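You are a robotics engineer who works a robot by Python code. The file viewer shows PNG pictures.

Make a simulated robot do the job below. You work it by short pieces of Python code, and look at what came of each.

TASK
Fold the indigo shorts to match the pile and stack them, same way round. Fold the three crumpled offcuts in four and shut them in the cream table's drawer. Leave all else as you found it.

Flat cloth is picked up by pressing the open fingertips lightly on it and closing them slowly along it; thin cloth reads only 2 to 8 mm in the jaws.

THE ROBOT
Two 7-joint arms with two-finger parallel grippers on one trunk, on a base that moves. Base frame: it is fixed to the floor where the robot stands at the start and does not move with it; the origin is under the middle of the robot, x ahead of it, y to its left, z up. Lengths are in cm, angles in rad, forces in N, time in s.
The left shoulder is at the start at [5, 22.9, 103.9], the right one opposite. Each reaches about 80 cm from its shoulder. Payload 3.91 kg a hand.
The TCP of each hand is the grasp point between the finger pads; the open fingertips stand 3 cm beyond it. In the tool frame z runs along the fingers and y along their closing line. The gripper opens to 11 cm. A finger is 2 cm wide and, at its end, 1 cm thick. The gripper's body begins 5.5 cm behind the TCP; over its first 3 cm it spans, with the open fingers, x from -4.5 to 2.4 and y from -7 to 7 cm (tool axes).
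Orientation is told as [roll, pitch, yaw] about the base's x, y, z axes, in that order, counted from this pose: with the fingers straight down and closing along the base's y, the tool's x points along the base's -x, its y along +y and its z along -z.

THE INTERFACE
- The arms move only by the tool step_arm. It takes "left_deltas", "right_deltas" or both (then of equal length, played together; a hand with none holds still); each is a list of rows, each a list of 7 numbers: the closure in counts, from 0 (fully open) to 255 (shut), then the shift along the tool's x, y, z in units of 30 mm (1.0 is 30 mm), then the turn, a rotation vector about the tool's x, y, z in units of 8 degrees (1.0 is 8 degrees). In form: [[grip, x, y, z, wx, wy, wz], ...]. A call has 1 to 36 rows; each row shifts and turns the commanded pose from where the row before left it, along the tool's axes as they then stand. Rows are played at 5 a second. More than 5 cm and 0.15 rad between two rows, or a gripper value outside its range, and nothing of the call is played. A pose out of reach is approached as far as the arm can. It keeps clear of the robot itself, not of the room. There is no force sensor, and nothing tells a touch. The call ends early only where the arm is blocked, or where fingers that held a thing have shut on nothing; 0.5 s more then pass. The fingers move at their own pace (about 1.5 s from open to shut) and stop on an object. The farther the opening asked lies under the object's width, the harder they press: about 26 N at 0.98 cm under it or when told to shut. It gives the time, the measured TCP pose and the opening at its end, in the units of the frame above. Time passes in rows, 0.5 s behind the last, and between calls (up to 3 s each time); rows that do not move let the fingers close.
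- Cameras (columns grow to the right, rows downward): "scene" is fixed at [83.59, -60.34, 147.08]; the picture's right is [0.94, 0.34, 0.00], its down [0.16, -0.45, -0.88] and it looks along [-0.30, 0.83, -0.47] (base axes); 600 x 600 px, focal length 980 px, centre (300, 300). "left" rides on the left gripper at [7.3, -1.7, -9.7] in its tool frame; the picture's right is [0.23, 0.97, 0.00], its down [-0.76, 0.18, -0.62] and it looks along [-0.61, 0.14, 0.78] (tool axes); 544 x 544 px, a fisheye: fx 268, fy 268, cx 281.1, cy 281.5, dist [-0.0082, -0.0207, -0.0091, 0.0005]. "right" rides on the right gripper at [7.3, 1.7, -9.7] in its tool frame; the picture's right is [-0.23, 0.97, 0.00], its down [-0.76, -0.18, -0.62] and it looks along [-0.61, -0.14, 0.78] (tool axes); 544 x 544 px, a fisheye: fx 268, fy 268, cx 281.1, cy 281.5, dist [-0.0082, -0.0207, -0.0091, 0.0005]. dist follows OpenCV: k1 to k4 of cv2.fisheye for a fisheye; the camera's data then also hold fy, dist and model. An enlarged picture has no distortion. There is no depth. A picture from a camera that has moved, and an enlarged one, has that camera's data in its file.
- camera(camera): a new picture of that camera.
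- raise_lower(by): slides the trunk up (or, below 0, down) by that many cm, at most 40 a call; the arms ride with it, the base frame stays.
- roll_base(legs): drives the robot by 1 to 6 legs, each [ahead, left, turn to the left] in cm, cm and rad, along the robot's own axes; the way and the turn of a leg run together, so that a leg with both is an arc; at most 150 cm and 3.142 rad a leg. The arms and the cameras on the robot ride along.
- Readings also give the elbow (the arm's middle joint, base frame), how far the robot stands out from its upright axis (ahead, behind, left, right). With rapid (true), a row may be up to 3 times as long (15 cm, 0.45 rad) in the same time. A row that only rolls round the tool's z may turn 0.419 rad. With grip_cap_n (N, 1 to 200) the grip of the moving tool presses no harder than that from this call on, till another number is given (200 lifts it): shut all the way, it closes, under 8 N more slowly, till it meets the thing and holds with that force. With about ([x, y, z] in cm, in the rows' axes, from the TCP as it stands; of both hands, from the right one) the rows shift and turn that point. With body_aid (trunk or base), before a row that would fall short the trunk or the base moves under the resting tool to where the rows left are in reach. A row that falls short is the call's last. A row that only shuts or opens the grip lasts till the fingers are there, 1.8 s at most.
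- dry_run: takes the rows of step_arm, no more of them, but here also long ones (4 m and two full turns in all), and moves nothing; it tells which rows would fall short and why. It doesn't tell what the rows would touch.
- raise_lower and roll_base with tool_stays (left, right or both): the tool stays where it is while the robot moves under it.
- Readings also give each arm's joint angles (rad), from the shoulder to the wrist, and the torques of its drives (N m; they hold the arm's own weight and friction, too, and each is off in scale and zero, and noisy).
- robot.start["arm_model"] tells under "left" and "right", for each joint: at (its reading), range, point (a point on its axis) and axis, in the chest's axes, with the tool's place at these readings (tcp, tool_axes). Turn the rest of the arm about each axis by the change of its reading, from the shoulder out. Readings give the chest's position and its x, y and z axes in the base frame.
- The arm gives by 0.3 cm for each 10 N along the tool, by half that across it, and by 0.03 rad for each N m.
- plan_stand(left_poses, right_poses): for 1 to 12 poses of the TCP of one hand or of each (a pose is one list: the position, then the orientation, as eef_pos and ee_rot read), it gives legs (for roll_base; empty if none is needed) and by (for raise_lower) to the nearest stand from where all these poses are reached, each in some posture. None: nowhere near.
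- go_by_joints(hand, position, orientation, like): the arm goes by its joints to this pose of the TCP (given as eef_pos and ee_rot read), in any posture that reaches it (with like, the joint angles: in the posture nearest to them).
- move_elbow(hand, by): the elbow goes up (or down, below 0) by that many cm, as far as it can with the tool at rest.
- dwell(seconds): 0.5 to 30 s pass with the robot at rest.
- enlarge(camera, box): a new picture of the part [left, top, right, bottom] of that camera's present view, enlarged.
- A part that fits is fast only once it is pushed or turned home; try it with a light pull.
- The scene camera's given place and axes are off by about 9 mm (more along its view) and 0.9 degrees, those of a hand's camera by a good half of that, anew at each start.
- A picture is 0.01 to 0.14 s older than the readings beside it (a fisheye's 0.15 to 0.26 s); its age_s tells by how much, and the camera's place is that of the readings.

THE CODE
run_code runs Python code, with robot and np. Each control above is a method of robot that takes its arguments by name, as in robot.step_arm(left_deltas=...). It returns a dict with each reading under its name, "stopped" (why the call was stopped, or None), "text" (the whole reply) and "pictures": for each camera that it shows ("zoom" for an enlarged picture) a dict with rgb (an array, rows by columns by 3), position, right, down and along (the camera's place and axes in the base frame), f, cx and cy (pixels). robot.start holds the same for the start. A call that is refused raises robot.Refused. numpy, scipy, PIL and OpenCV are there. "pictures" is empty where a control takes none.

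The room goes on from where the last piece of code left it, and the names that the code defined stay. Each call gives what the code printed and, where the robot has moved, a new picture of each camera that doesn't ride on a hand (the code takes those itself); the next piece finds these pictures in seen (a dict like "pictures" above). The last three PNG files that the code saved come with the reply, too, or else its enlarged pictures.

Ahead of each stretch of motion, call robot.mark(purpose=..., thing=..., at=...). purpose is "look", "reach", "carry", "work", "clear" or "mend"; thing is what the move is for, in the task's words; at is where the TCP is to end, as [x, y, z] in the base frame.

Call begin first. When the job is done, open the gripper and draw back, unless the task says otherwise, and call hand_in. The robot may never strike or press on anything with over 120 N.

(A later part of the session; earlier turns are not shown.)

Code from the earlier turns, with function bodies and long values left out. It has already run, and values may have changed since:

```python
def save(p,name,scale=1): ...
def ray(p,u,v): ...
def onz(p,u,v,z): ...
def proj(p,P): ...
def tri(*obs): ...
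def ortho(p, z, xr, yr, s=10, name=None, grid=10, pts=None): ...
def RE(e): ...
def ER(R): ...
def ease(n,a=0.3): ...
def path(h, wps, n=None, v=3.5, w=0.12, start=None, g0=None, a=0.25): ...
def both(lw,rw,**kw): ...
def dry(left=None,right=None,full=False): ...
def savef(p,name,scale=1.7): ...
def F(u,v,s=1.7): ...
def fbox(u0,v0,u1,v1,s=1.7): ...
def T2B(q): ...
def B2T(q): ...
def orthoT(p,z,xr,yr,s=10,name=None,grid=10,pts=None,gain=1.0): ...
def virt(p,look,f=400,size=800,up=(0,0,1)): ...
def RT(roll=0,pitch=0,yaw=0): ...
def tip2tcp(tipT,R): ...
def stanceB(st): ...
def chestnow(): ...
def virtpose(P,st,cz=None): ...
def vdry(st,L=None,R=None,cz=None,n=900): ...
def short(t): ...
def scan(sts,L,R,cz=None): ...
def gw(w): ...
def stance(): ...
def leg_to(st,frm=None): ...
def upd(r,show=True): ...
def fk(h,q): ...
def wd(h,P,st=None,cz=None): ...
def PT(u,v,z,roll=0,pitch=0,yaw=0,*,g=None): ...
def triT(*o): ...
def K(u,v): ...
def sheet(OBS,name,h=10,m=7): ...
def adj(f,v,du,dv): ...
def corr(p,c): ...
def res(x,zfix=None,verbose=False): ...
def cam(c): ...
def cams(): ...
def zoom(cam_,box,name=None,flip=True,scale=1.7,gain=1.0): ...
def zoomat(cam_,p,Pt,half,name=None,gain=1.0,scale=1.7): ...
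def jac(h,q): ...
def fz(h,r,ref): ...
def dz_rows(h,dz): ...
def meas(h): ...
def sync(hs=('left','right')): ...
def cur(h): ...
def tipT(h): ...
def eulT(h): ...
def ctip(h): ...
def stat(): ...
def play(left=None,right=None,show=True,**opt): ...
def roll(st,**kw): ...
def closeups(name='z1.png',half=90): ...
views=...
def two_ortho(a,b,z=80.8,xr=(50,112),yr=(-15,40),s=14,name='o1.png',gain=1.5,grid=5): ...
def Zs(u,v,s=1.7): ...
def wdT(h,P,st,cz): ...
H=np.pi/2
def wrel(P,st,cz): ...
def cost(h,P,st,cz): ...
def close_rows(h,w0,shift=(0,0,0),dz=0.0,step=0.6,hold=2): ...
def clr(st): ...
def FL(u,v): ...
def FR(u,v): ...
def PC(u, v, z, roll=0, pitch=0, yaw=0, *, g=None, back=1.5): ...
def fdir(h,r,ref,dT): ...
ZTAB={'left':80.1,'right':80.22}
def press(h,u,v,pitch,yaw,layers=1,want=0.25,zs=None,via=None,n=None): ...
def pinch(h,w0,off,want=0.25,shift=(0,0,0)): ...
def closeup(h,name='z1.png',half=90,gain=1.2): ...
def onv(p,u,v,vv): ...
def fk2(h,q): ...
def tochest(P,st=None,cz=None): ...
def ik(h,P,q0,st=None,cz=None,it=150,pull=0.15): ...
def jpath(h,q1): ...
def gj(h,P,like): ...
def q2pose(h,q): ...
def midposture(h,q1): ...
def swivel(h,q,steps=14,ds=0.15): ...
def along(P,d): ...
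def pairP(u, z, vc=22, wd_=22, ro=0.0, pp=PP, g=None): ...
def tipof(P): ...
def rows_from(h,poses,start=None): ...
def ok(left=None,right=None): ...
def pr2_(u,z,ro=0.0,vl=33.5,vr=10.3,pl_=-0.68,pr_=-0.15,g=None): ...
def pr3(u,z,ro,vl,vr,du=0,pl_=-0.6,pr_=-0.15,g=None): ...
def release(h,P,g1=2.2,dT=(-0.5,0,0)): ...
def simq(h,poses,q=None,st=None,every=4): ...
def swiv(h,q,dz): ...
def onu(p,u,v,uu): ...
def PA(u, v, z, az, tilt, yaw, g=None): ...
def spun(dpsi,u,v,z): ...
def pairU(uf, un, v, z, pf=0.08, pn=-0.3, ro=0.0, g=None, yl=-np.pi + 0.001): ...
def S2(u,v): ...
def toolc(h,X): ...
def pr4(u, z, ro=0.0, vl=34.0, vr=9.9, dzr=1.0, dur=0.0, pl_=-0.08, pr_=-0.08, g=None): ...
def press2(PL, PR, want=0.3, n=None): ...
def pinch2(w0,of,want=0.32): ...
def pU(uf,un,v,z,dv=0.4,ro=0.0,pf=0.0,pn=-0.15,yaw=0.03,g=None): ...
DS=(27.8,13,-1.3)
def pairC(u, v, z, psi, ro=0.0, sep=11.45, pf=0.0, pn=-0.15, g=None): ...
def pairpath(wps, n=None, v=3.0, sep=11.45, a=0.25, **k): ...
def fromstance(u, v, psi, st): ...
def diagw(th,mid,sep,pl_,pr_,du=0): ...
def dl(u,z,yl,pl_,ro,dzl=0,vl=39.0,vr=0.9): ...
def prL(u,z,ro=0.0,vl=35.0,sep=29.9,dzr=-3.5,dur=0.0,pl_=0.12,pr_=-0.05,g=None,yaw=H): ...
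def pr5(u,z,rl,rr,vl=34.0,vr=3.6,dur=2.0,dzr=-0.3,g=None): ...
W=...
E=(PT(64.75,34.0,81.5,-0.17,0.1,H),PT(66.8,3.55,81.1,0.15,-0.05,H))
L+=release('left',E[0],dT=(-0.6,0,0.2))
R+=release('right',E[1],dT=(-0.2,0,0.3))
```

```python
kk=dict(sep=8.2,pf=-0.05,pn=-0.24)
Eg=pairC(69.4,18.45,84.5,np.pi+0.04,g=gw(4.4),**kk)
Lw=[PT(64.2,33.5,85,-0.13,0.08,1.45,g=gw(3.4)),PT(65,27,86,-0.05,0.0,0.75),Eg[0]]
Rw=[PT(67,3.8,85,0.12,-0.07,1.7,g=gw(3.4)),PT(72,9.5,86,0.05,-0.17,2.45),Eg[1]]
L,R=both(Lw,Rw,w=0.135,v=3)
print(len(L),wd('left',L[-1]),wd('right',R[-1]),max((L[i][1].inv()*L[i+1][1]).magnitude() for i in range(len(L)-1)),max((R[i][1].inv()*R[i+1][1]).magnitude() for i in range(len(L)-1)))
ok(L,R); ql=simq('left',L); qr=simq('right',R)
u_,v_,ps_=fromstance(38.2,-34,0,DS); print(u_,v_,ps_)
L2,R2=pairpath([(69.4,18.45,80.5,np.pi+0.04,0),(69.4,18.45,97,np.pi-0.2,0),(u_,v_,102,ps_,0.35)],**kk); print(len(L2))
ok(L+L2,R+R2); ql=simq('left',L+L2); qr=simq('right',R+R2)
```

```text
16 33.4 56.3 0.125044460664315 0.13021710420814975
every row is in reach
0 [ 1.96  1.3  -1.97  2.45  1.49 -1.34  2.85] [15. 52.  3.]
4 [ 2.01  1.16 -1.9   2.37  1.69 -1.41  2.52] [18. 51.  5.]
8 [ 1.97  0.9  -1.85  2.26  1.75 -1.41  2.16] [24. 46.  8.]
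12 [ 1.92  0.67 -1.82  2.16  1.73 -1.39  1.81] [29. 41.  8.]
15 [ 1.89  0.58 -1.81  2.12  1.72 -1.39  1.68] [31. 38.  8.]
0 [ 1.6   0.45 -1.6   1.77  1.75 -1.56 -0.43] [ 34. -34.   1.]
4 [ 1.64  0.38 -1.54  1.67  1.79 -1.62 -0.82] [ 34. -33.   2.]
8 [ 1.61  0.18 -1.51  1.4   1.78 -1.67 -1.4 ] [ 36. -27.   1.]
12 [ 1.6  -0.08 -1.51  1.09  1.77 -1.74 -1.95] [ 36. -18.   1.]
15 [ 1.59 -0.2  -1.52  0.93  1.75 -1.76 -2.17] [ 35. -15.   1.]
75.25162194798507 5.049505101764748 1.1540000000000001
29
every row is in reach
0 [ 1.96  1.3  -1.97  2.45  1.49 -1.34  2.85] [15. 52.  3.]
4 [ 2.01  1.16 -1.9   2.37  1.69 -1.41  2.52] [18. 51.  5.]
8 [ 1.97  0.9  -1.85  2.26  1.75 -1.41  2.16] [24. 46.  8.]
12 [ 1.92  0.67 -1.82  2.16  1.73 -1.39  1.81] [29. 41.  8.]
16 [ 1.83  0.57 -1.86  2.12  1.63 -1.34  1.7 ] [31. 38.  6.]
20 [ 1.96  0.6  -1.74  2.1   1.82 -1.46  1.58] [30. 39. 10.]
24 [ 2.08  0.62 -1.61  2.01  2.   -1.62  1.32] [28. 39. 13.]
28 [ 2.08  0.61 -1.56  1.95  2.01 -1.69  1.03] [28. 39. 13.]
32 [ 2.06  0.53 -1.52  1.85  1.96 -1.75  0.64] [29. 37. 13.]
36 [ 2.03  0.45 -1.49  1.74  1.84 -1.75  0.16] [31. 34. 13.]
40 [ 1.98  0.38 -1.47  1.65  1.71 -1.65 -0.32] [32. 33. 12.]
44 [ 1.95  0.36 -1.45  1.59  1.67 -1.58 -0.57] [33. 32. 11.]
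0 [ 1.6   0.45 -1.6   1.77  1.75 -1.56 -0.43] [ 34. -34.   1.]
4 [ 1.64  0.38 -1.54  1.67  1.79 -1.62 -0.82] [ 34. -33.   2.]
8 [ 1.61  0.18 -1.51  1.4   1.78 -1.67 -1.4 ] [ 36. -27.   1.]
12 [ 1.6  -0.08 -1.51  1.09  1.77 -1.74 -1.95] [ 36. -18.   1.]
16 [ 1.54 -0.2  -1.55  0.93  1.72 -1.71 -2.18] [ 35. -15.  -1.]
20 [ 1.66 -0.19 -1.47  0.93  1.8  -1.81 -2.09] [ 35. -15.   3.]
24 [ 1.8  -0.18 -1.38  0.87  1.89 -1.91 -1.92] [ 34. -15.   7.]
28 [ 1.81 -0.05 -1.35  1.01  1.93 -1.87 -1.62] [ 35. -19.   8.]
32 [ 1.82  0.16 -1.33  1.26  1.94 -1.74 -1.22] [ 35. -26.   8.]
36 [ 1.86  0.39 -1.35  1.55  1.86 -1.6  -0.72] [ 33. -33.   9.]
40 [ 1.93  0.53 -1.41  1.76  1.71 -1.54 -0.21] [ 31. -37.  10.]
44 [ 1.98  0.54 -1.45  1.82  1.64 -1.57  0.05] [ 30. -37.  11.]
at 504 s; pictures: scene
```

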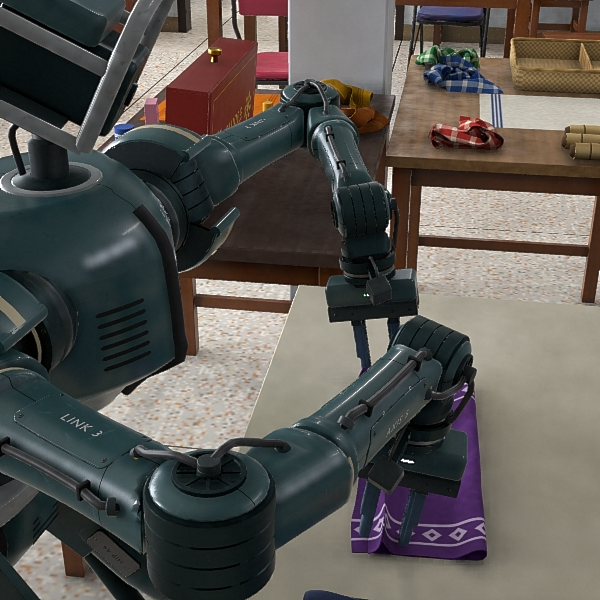

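```python
robot.mark(purpose='reach',thing='purple offcut',at=Eg[1][0].tolist())
play(L,R,show=False); stat(); a,b=views()
two_ortho(a,b,z=80.6,xr=(56,84),yr=(-2,40),s=18,name='o1.png')
```

```text
t 508.2 stopped None stance [28.063 14.558 -0.146] cz 103.63
  left tip [65.33 18.42 84.44] off [ 0.03  0.13 -0.06] rpy [ 0.   -0.05  0.04] w 4.22 elb [ 64.  48. 112.] q [ 1.9   0.58 -1.83  2.12  1.72 -1.38  1.68]
  right tip [73.43 18.58 84.58] off [-0.07 -0.04  0.08] rpy [ 0.   -0.24 -3.1 ] w 4.44 elb [ 60.  -5. 104.] q [ 1.59 -0.2  -1.51  0.93  1.75 -1.76 -2.17]
at 508 s; pictures: scene, v.png, o1.png
```

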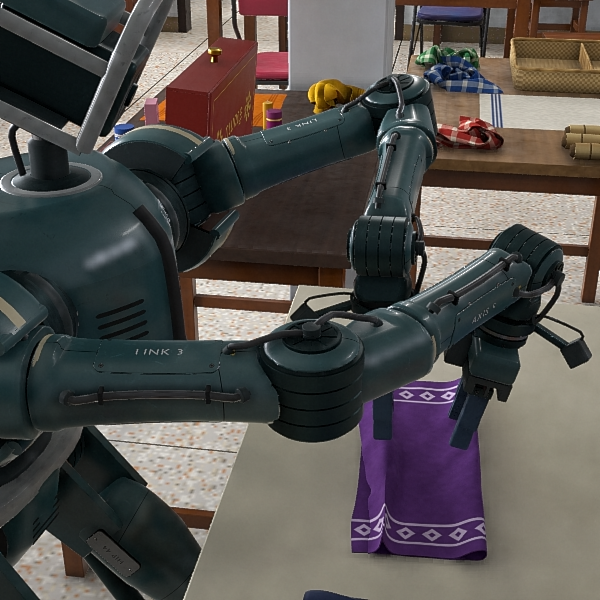

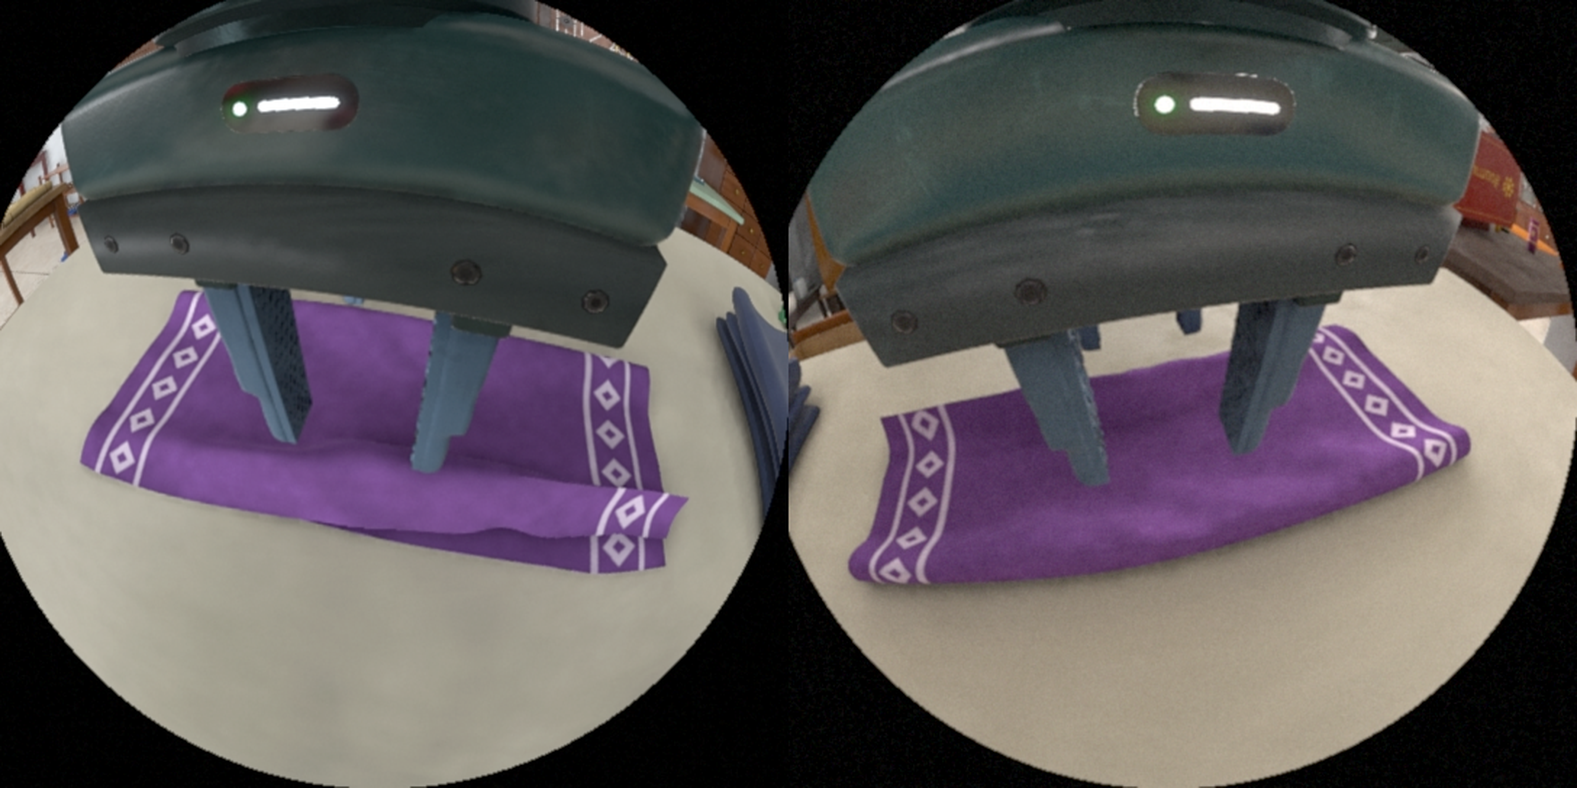

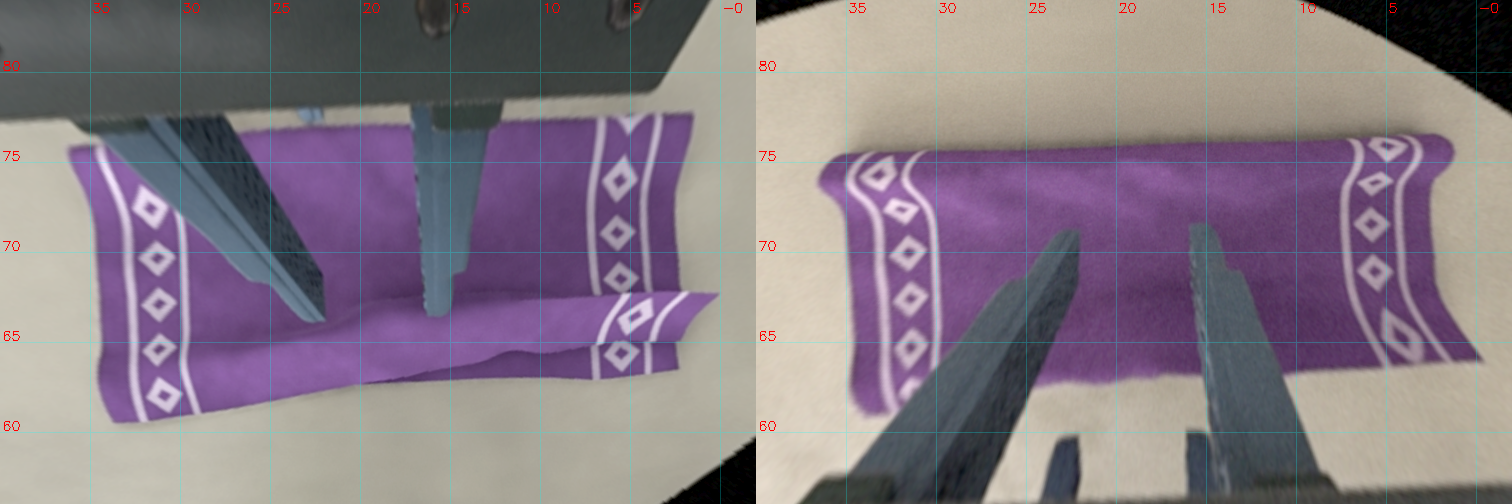

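```python
PLp,PRp=pairC(69.4,18.55,80.5,np.pi+0.04,g=gw(4.3),**kk)
PLp=(PLp[0]+[0,0,ZTAB['left']+0.33-80.5],PLp[1],PLp[2]); PRp=(PRp[0]+[0,0,ZTAB['right']+0.5-80.5],PRp[1],PRp[2])
robot.mark(purpose='reach',thing='purple offcut',at=PRp[0].tolist())
of=press2(PLp,PRp)
if of: 
    pinch2(4.3,of); closeup('left','z1.png',half=110); closeup('right','z2.png',half=110)
```

```text
every row is in reach
{'left': (np.float64(0.24), np.float64(80.37)), 'right': (np.float64(0.25), np.float64(80.67))}
t 518.4 stopped None stance [28.001 14.55  -0.146] cz 103.63
  left tip [65.38 18.48 80.36] off [0.07 0.1  0.31] rpy [-0.   -0.05  0.04] w 0.67 elb [ 65.  48. 110.] q [ 1.82  0.57 -1.88  2.12  1.61 -1.32  1.71]
  right tip [73.5  18.74 80.67] off [0.   0.02 0.32] rpy [-0.   -0.23 -3.1 ] w 0.22 elb [ 60.  -5. 102.] q [ 1.52 -0.2  -1.54  0.93  1.7  -1.71 -2.18]
at 518 s; pictures: scene, z1.png, z2.png
```

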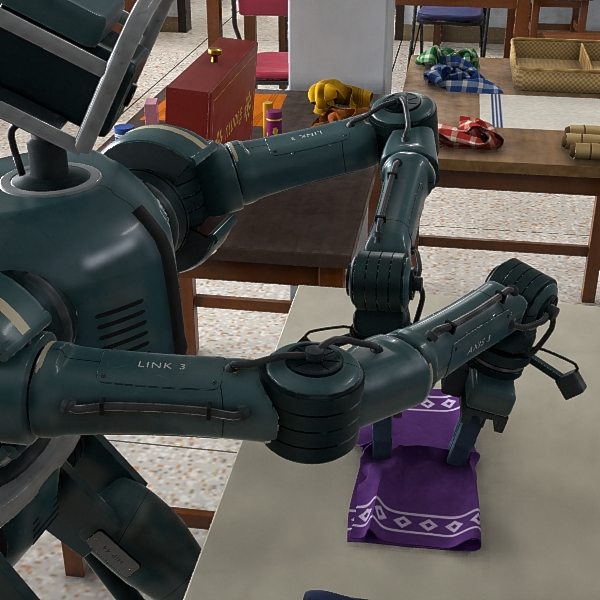

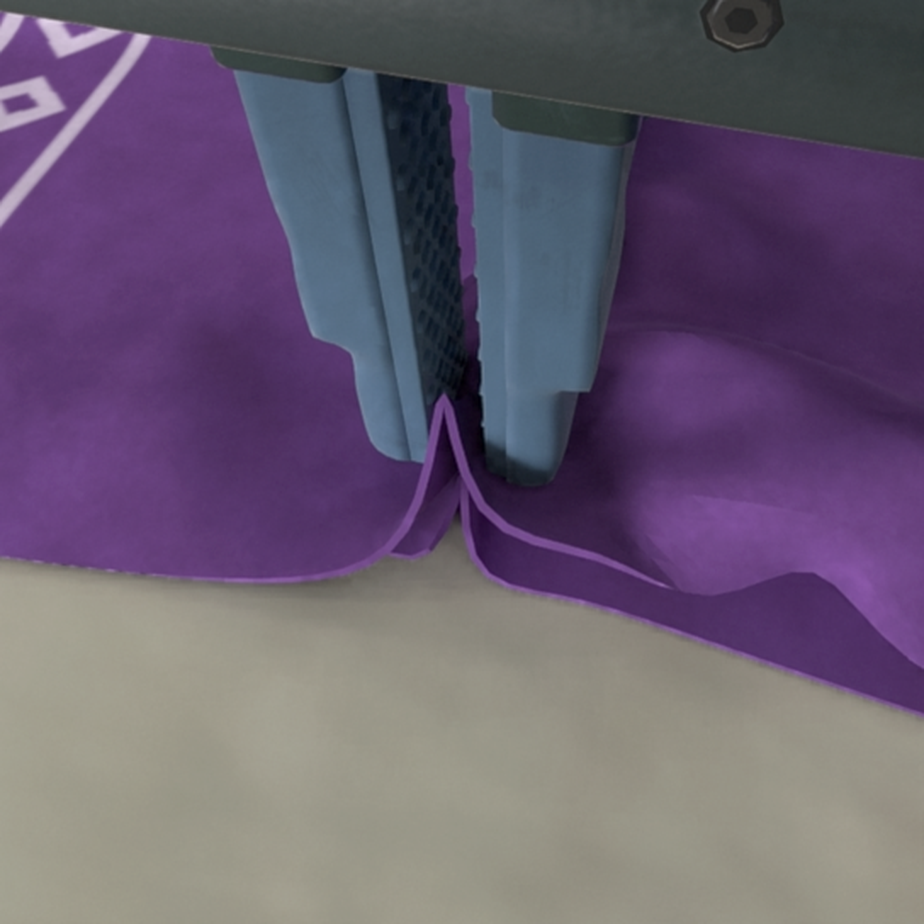

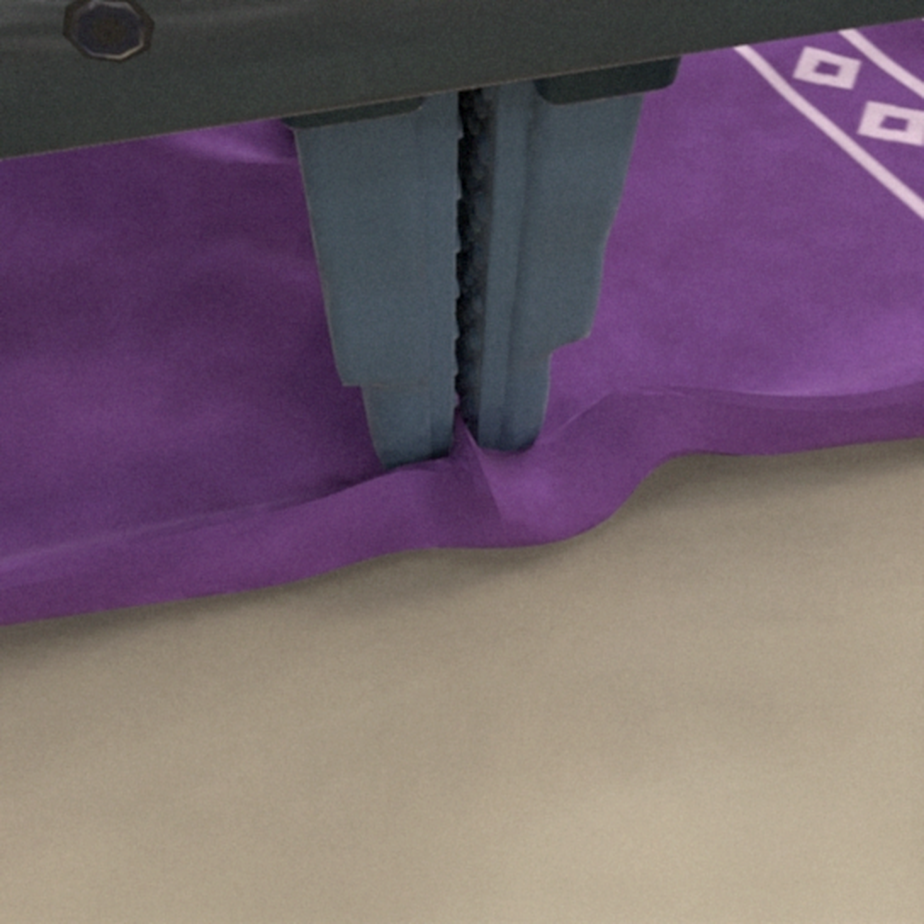

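```python
robot.mark(purpose='carry',thing='purple offcut',at=(cur('right')[0]+[0,0,16]).tolist())
La=[(cur('left')[0]+[0,0,dz],cur('left')[1],255.0) for dz in(0.3,0.45,0.6,0.9,1.5,2.5,3.7,4.8,5.5)]
Ra=[(cur('right')[0]+[0,0,dz],cur('right')[1],255.0) for dz in(0.3,0.45,0.6,0.9,1.5,2.5,3.7,4.8,5.5)]
play(La,Ra); closeup('left','z1.png',half=130); closeup('right','z2.png',half=130)
```

```text
t 520.7 stopped None stance [28.047 14.581 -0.146] cz 103.73
  left tip [65.31 18.54 85.52] off [ 0.01  0.16 -0.03] rpy [-0.   -0.05  0.04] w 0.33 elb [ 64.  48. 112.] q [ 1.92  0.58 -1.81  2.12  1.75 -1.4   1.67]
  right tip [73.54 18.73 85.97] off [0.05 0.01 0.12] rpy [-0.   -0.24 -3.1 ] w 0.22 elb [ 60.  -5. 105.] q [ 1.61 -0.21 -1.5   0.92  1.76 -1.78 -2.17]
at 521 s; pictures: scene, z1.png, z2.png
```

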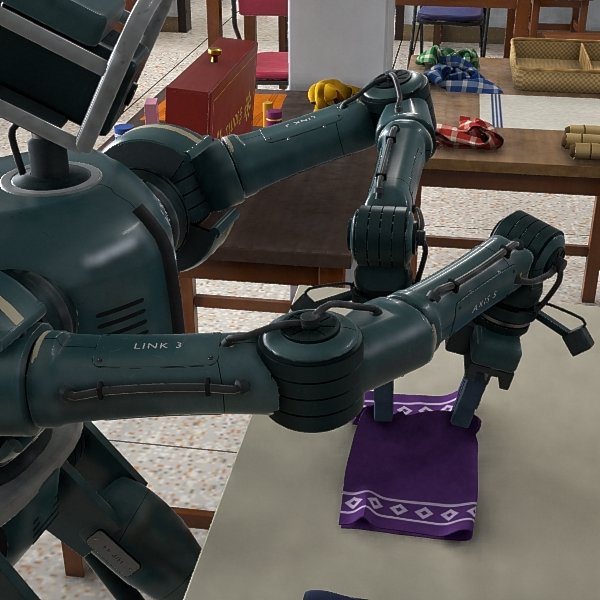

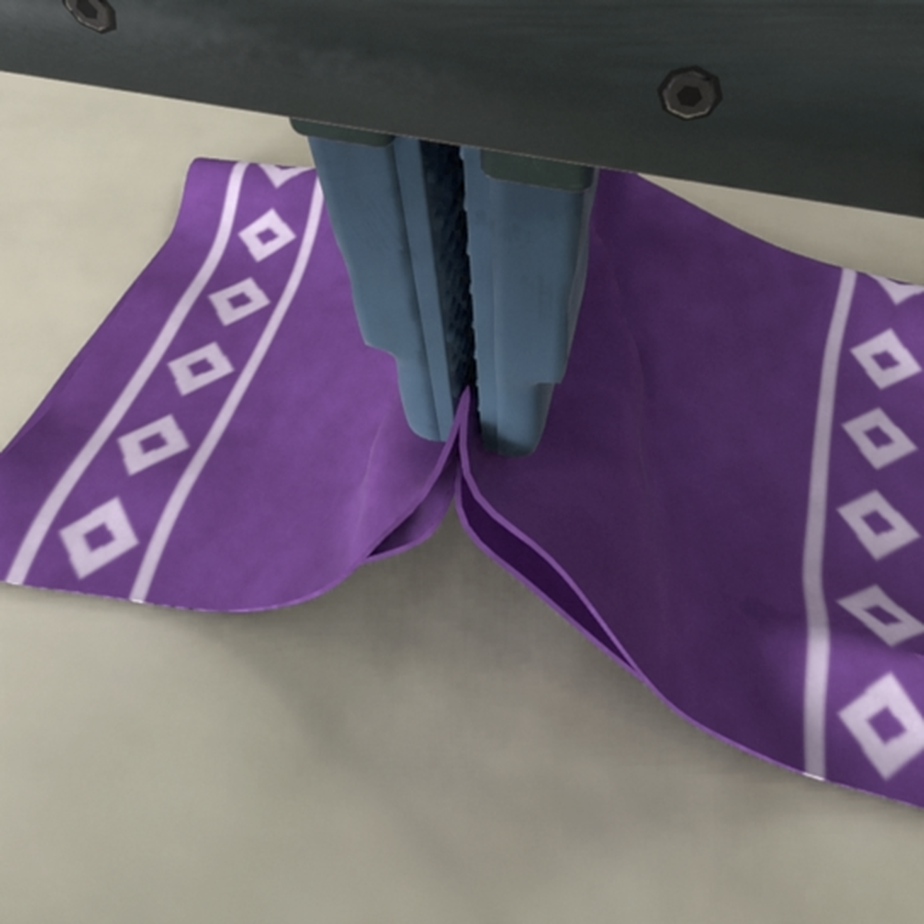

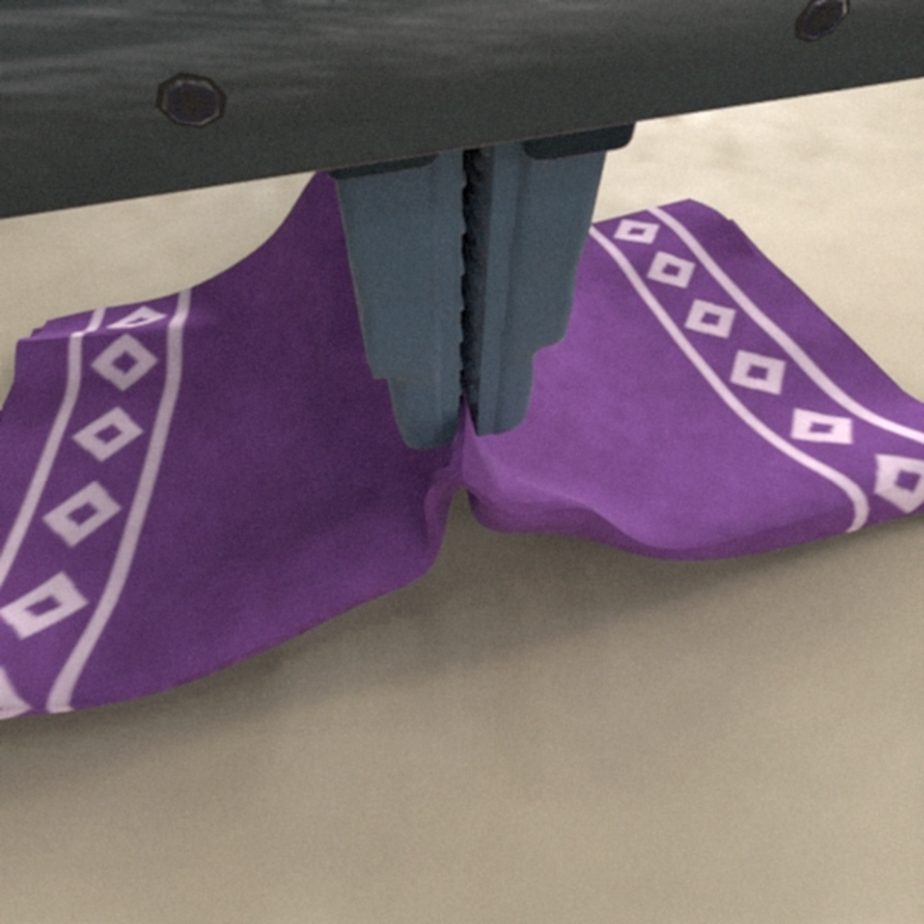

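```python
u_,v_,ps_=fromstance(38.4,-31,0,DS)
zc=(ctip('left')[2]+ctip('right')[2])/2
L2,R2=pairpath([(69.4,18.55,zc,np.pi+0.04,0),(69.4,18.0,95.5,np.pi-0.15,0),(70.5,13,100.5,2.3,0.12),(u_,v_,102.5,ps_,0.3)],**kk); print(len(L2),u_,v_,ps_)
print(max((L2[i][1].inv()*L2[i+1][1]).magnitude() for i in range(len(L2)-1)))
if ok(L2,R2):
    play(L2,R2,show=False); stat(); a,b=views(); s0=cam('scene'); zs=zoomat('scene',s0,[u_,v_,95],110,'z2.png',gain=1.5)
```

```text
27 72.57141682268265 6.460882599370015 1.1540000000000001
0.1149219114453688
every row is in reach
t 526.4 stopped None stance [28.047 14.581 -0.146] cz 103.68
  left tip [ 74.21  10.29 102.42] off [-0.02  0.08 -0.08] rpy [ 0.3  -0.05 -1.99] w 0.3 elb [ 65.  43. 115.] q [ 1.96  0.39 -1.43  1.66  1.73 -1.63 -0.53]
  right tip [ 70.88   2.76 102.55] off [-0.03  0.05  0.05] rpy [-0.3  -0.24  1.16] w 0.22 elb [ 52. -26. 117.] q [ 2.06  0.54 -1.5   1.87  1.75 -1.52  0.1 ]
at 527 s; pictures: scene, v.png, z2.png
```

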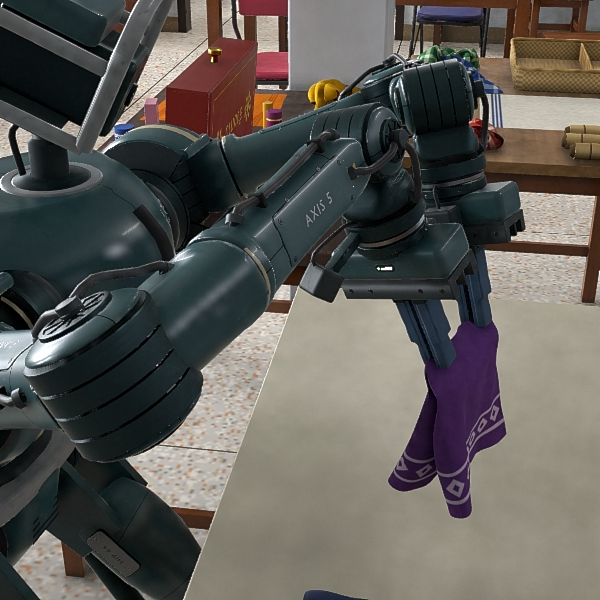

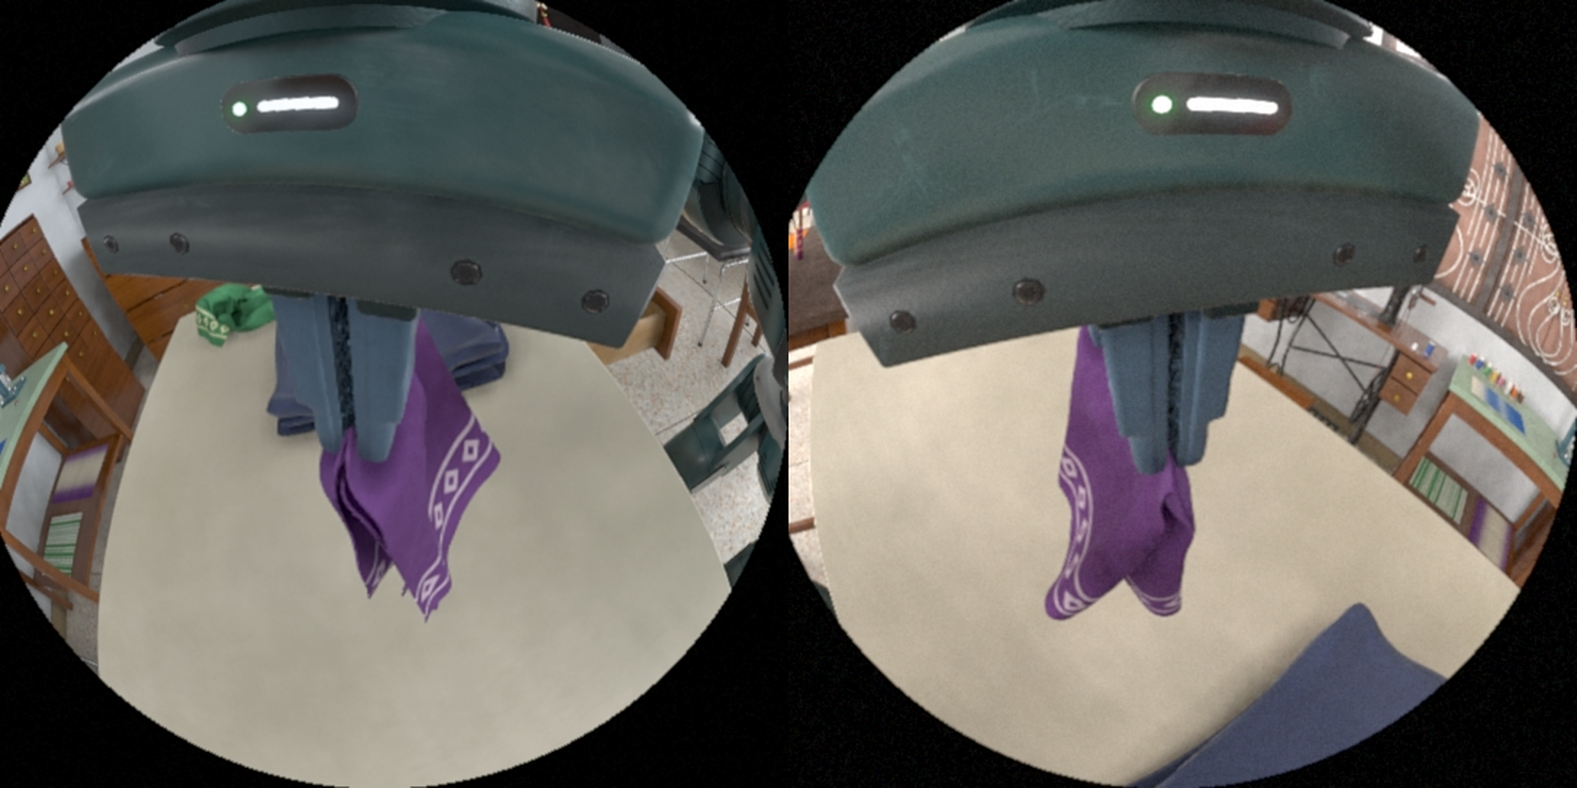

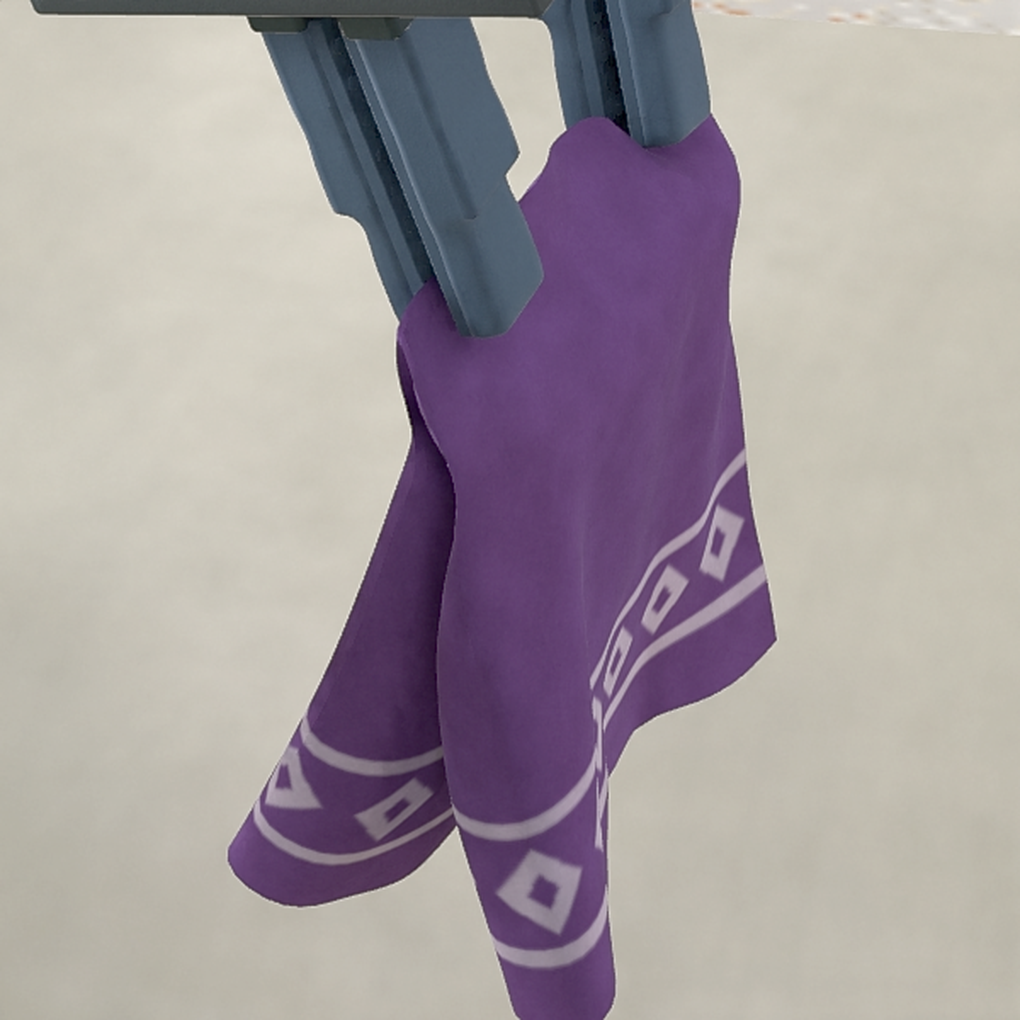

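```python
pts={'robot-side fold corner':triT((b,*FR(1056,618)),(zs,*Zs(275,900))),
'outer fold corner':triT((b,*FR(1168,615)),(s0,459,518)),
'outer open corner':triT((a,*FL(371,597)),(zs,*Zs(776,640))),
'robot-side fold corner L':triT((a,*FL(499,460)),(b,*FR(1052,612)))}
e1=np.array([np.cos(ps_),np.sin(ps_)]); e2=np.array([-e1[1],e1[0]])
for k_,(X,e_) in pts.items():
    d=X[:2]-[u_,v_]; print(k_,X,e_,'along',round(d@e1,1),'left',round(d@e2,1),'drop',round(102.5-X[2],1))
for nm,px in(('open robot-side',(427,620)),):
    X=B2T(onz(a,*FL(*px),88)); d=X[:2]-[u_,v_]; print(nm,round(d@e1,1),round(d@e2,1))
print([round(float(x),1) for x in (wd('left',pairC(38.4,-37,70.8,0,-0.2,**kk)[0],DS),wd('right',pairC(38.4,-37,70.8,0,-0.2,**kk)[1],DS),wd('left',pairC(38.4,-25,84,0,0.2,**kk)[0],DS),wd('right',pairC(38.4,-25,84,0,0.2,**kk)[1],DS))])
import linecache
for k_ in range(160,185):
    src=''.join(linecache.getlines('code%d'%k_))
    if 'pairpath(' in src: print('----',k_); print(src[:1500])
```

```text
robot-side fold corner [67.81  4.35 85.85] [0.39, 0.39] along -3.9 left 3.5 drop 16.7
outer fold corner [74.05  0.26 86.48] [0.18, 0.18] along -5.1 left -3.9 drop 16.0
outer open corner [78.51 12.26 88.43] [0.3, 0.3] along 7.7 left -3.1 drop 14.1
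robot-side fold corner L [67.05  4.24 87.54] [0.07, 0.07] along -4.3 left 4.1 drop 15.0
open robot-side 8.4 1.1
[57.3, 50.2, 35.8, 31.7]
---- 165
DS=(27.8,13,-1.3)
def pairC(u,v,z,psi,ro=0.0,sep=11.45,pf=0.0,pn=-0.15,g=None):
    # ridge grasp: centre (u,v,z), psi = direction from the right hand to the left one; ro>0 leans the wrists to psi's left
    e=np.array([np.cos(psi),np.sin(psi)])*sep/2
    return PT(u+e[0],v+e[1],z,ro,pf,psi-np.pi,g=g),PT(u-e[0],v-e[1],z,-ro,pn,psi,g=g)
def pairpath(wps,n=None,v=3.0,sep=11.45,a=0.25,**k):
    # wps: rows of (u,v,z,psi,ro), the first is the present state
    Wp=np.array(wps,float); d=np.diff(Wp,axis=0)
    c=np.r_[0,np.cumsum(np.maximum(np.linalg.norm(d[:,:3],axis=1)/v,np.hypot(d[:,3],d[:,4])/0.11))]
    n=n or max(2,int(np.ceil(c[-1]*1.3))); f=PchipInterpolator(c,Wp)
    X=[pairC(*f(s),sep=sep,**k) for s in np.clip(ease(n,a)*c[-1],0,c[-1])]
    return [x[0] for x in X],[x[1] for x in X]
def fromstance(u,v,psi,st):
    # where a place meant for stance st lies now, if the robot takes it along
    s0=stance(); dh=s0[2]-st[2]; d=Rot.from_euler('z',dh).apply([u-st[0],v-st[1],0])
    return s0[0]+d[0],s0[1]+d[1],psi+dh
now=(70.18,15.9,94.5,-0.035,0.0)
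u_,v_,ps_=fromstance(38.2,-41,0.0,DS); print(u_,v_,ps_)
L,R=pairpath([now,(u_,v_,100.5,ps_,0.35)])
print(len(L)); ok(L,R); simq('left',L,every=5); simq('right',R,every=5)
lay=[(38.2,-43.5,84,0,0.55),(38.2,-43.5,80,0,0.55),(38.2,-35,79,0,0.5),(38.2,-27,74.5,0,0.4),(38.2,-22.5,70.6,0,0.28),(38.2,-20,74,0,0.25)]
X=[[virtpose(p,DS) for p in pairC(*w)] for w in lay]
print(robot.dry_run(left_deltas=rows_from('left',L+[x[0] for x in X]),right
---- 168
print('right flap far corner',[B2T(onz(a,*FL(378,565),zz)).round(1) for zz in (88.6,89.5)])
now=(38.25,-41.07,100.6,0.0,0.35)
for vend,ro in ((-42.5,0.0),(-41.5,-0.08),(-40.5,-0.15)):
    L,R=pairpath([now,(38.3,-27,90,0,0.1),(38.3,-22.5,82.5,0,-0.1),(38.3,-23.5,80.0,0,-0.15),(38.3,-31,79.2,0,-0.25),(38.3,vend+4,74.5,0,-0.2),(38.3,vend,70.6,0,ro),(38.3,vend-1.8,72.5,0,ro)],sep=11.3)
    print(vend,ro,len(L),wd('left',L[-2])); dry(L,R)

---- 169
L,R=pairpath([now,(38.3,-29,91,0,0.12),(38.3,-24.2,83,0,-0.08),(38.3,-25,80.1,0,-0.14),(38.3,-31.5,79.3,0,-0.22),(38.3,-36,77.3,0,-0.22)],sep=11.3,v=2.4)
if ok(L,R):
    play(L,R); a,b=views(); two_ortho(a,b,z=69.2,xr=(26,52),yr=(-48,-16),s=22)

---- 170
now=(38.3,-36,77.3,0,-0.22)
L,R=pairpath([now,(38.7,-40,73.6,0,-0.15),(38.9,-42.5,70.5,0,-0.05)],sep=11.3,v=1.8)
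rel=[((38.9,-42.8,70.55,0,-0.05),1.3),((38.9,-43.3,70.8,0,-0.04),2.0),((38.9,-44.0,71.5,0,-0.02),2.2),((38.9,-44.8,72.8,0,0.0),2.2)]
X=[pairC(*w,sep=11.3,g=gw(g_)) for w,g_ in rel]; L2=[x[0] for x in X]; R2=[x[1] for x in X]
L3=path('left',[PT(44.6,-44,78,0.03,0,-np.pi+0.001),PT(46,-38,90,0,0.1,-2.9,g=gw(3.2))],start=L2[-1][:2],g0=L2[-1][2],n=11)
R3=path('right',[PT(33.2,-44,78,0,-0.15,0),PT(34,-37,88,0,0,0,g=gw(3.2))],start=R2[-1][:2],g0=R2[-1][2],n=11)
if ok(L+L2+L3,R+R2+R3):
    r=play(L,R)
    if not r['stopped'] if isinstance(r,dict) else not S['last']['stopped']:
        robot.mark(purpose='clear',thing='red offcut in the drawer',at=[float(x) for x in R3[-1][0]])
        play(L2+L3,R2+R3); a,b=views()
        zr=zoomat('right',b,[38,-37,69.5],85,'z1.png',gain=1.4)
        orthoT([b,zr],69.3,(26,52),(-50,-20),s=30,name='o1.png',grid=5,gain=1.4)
at 527 s; pictures: none, as the robot has not moved
```

```python
robot.mark(purpose='carry',thing='purple offcut to the drawer',at=T2B([34,-31,105]).tolist())
r=roll(DS); a,b=views()
two_ortho(a,b,z=69.2,xr=(22,54),yr=(-52,-14),s=20)
```

```text
t 530.7 stopped None stance [27.778 12.993 -1.305] cz 103.69
  left tip [ 42.34 -31.02 102.41] off [0. 0. 0.] rpy [ 0.3  -0.05  3.14] w 0.3 elb [ 68.  -9. 115.] q [ 1.96  0.39 -1.43  1.66  1.73 -1.63 -0.52]
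  right tip [ 34.1  -31.04 102.56] off [0. 0. 0.] rpy [-0.3  -0.24 -0.  ] w 0.22 elb [ -0. -25. 117.] q [ 2.06  0.54 -1.5   1.87  1.75 -1.52  0.09]
at 532 s; pictures: scene, v.png, o1.png
```

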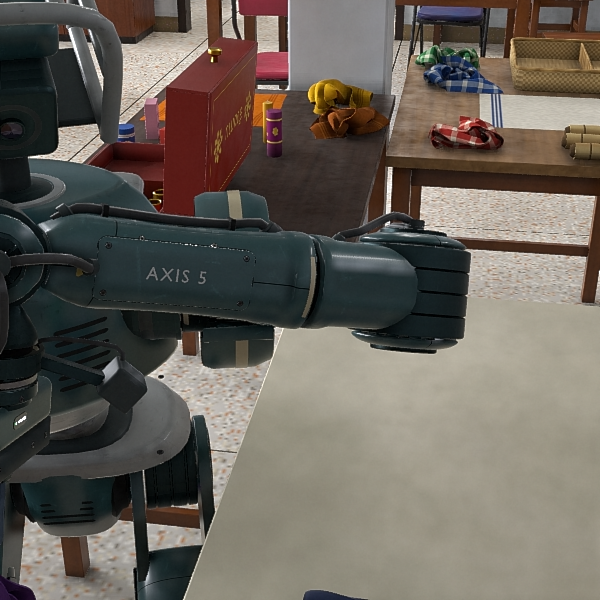

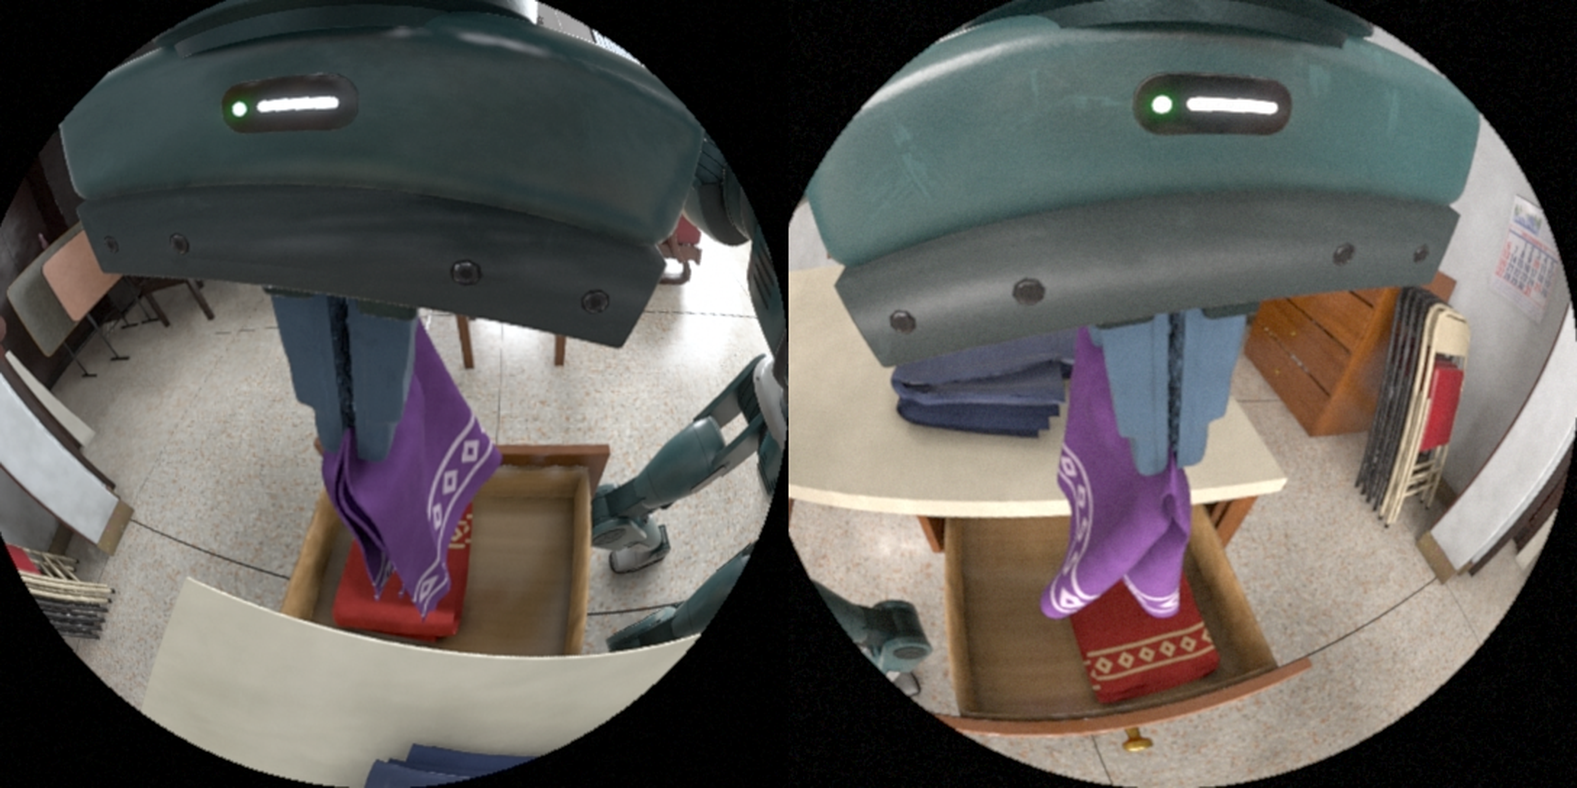

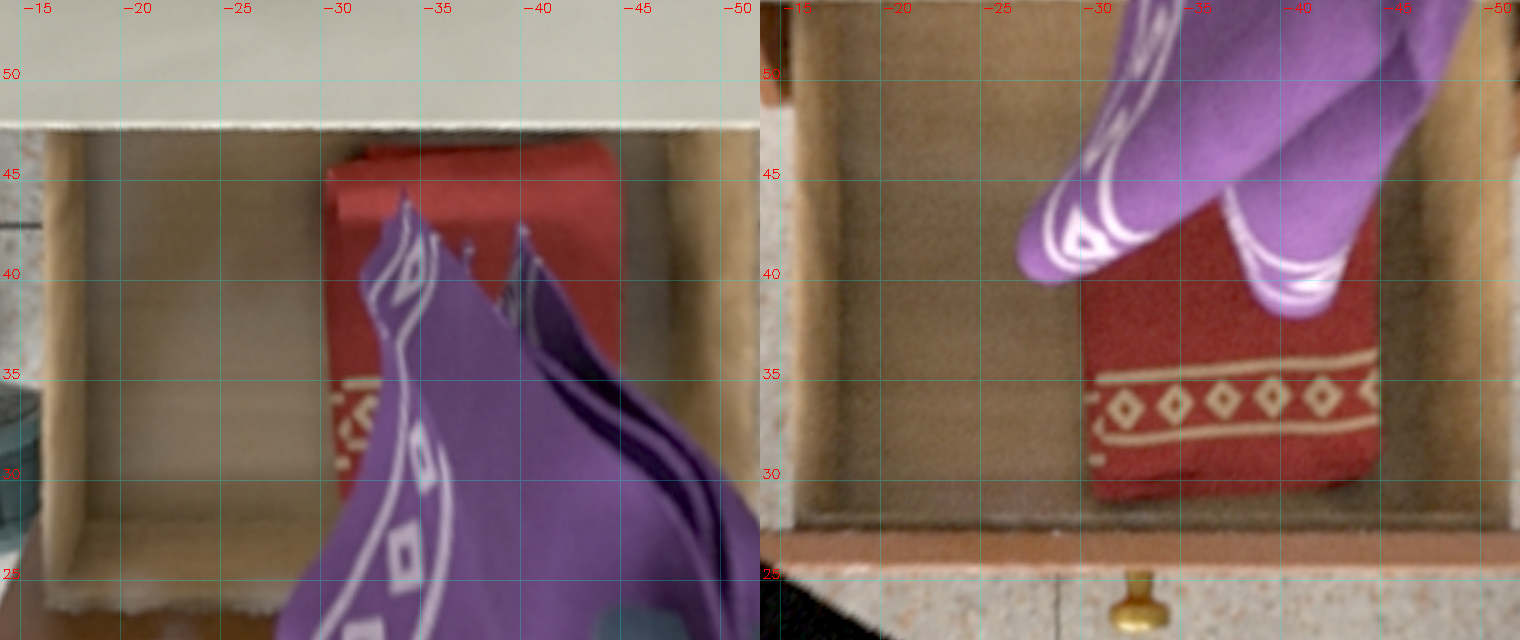

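```python
now=(38.22,-31.03,102.5,0,0.3)
L,R=pairpath([now,(37.2,-26,93,0,0.1),(36.9,-23.8,86.5,0,-0.06),(36.8,-24.6,84.4,0,-0.13),(36.8,-31,83,0,-0.22),(36.8,-36,79.8,0,-0.22)],v=2.4,**kk)
robot.mark(purpose='carry',thing='purple offcut into the drawer',at=R[-1][0].tolist())
if ok(L,R):
    play(L,R,show=False); stat(); a,b=views(); two_ortho(a,b,z=69.2,xr=(26,52),yr=(-48,-16),s=22)
```

```text
every row is in reach
t 535.8 stopped None stance [27.768 12.995 -1.305] cz 103.76
  left tip [ 40.84 -36.02  79.78] off [-0.06 -0.02 -0.02] rpy [-0.22 -0.05  3.14] w 0.3 elb [ 59. -16. 103.] q [ 1.56  0.04 -1.64  0.97  1.78 -1.65 -0.92]
  right tip [ 32.65 -36.03  79.8 ] off [-0.05 -0.03 -0.  ] rpy [ 0.22 -0.24  0.  ] w 0.22 elb [  0. -28. 103.] q [ 1.55  0.55 -1.64  1.48  1.86 -1.35 -0.44]
at 536 s; pictures: scene, v.png, o1.png
```

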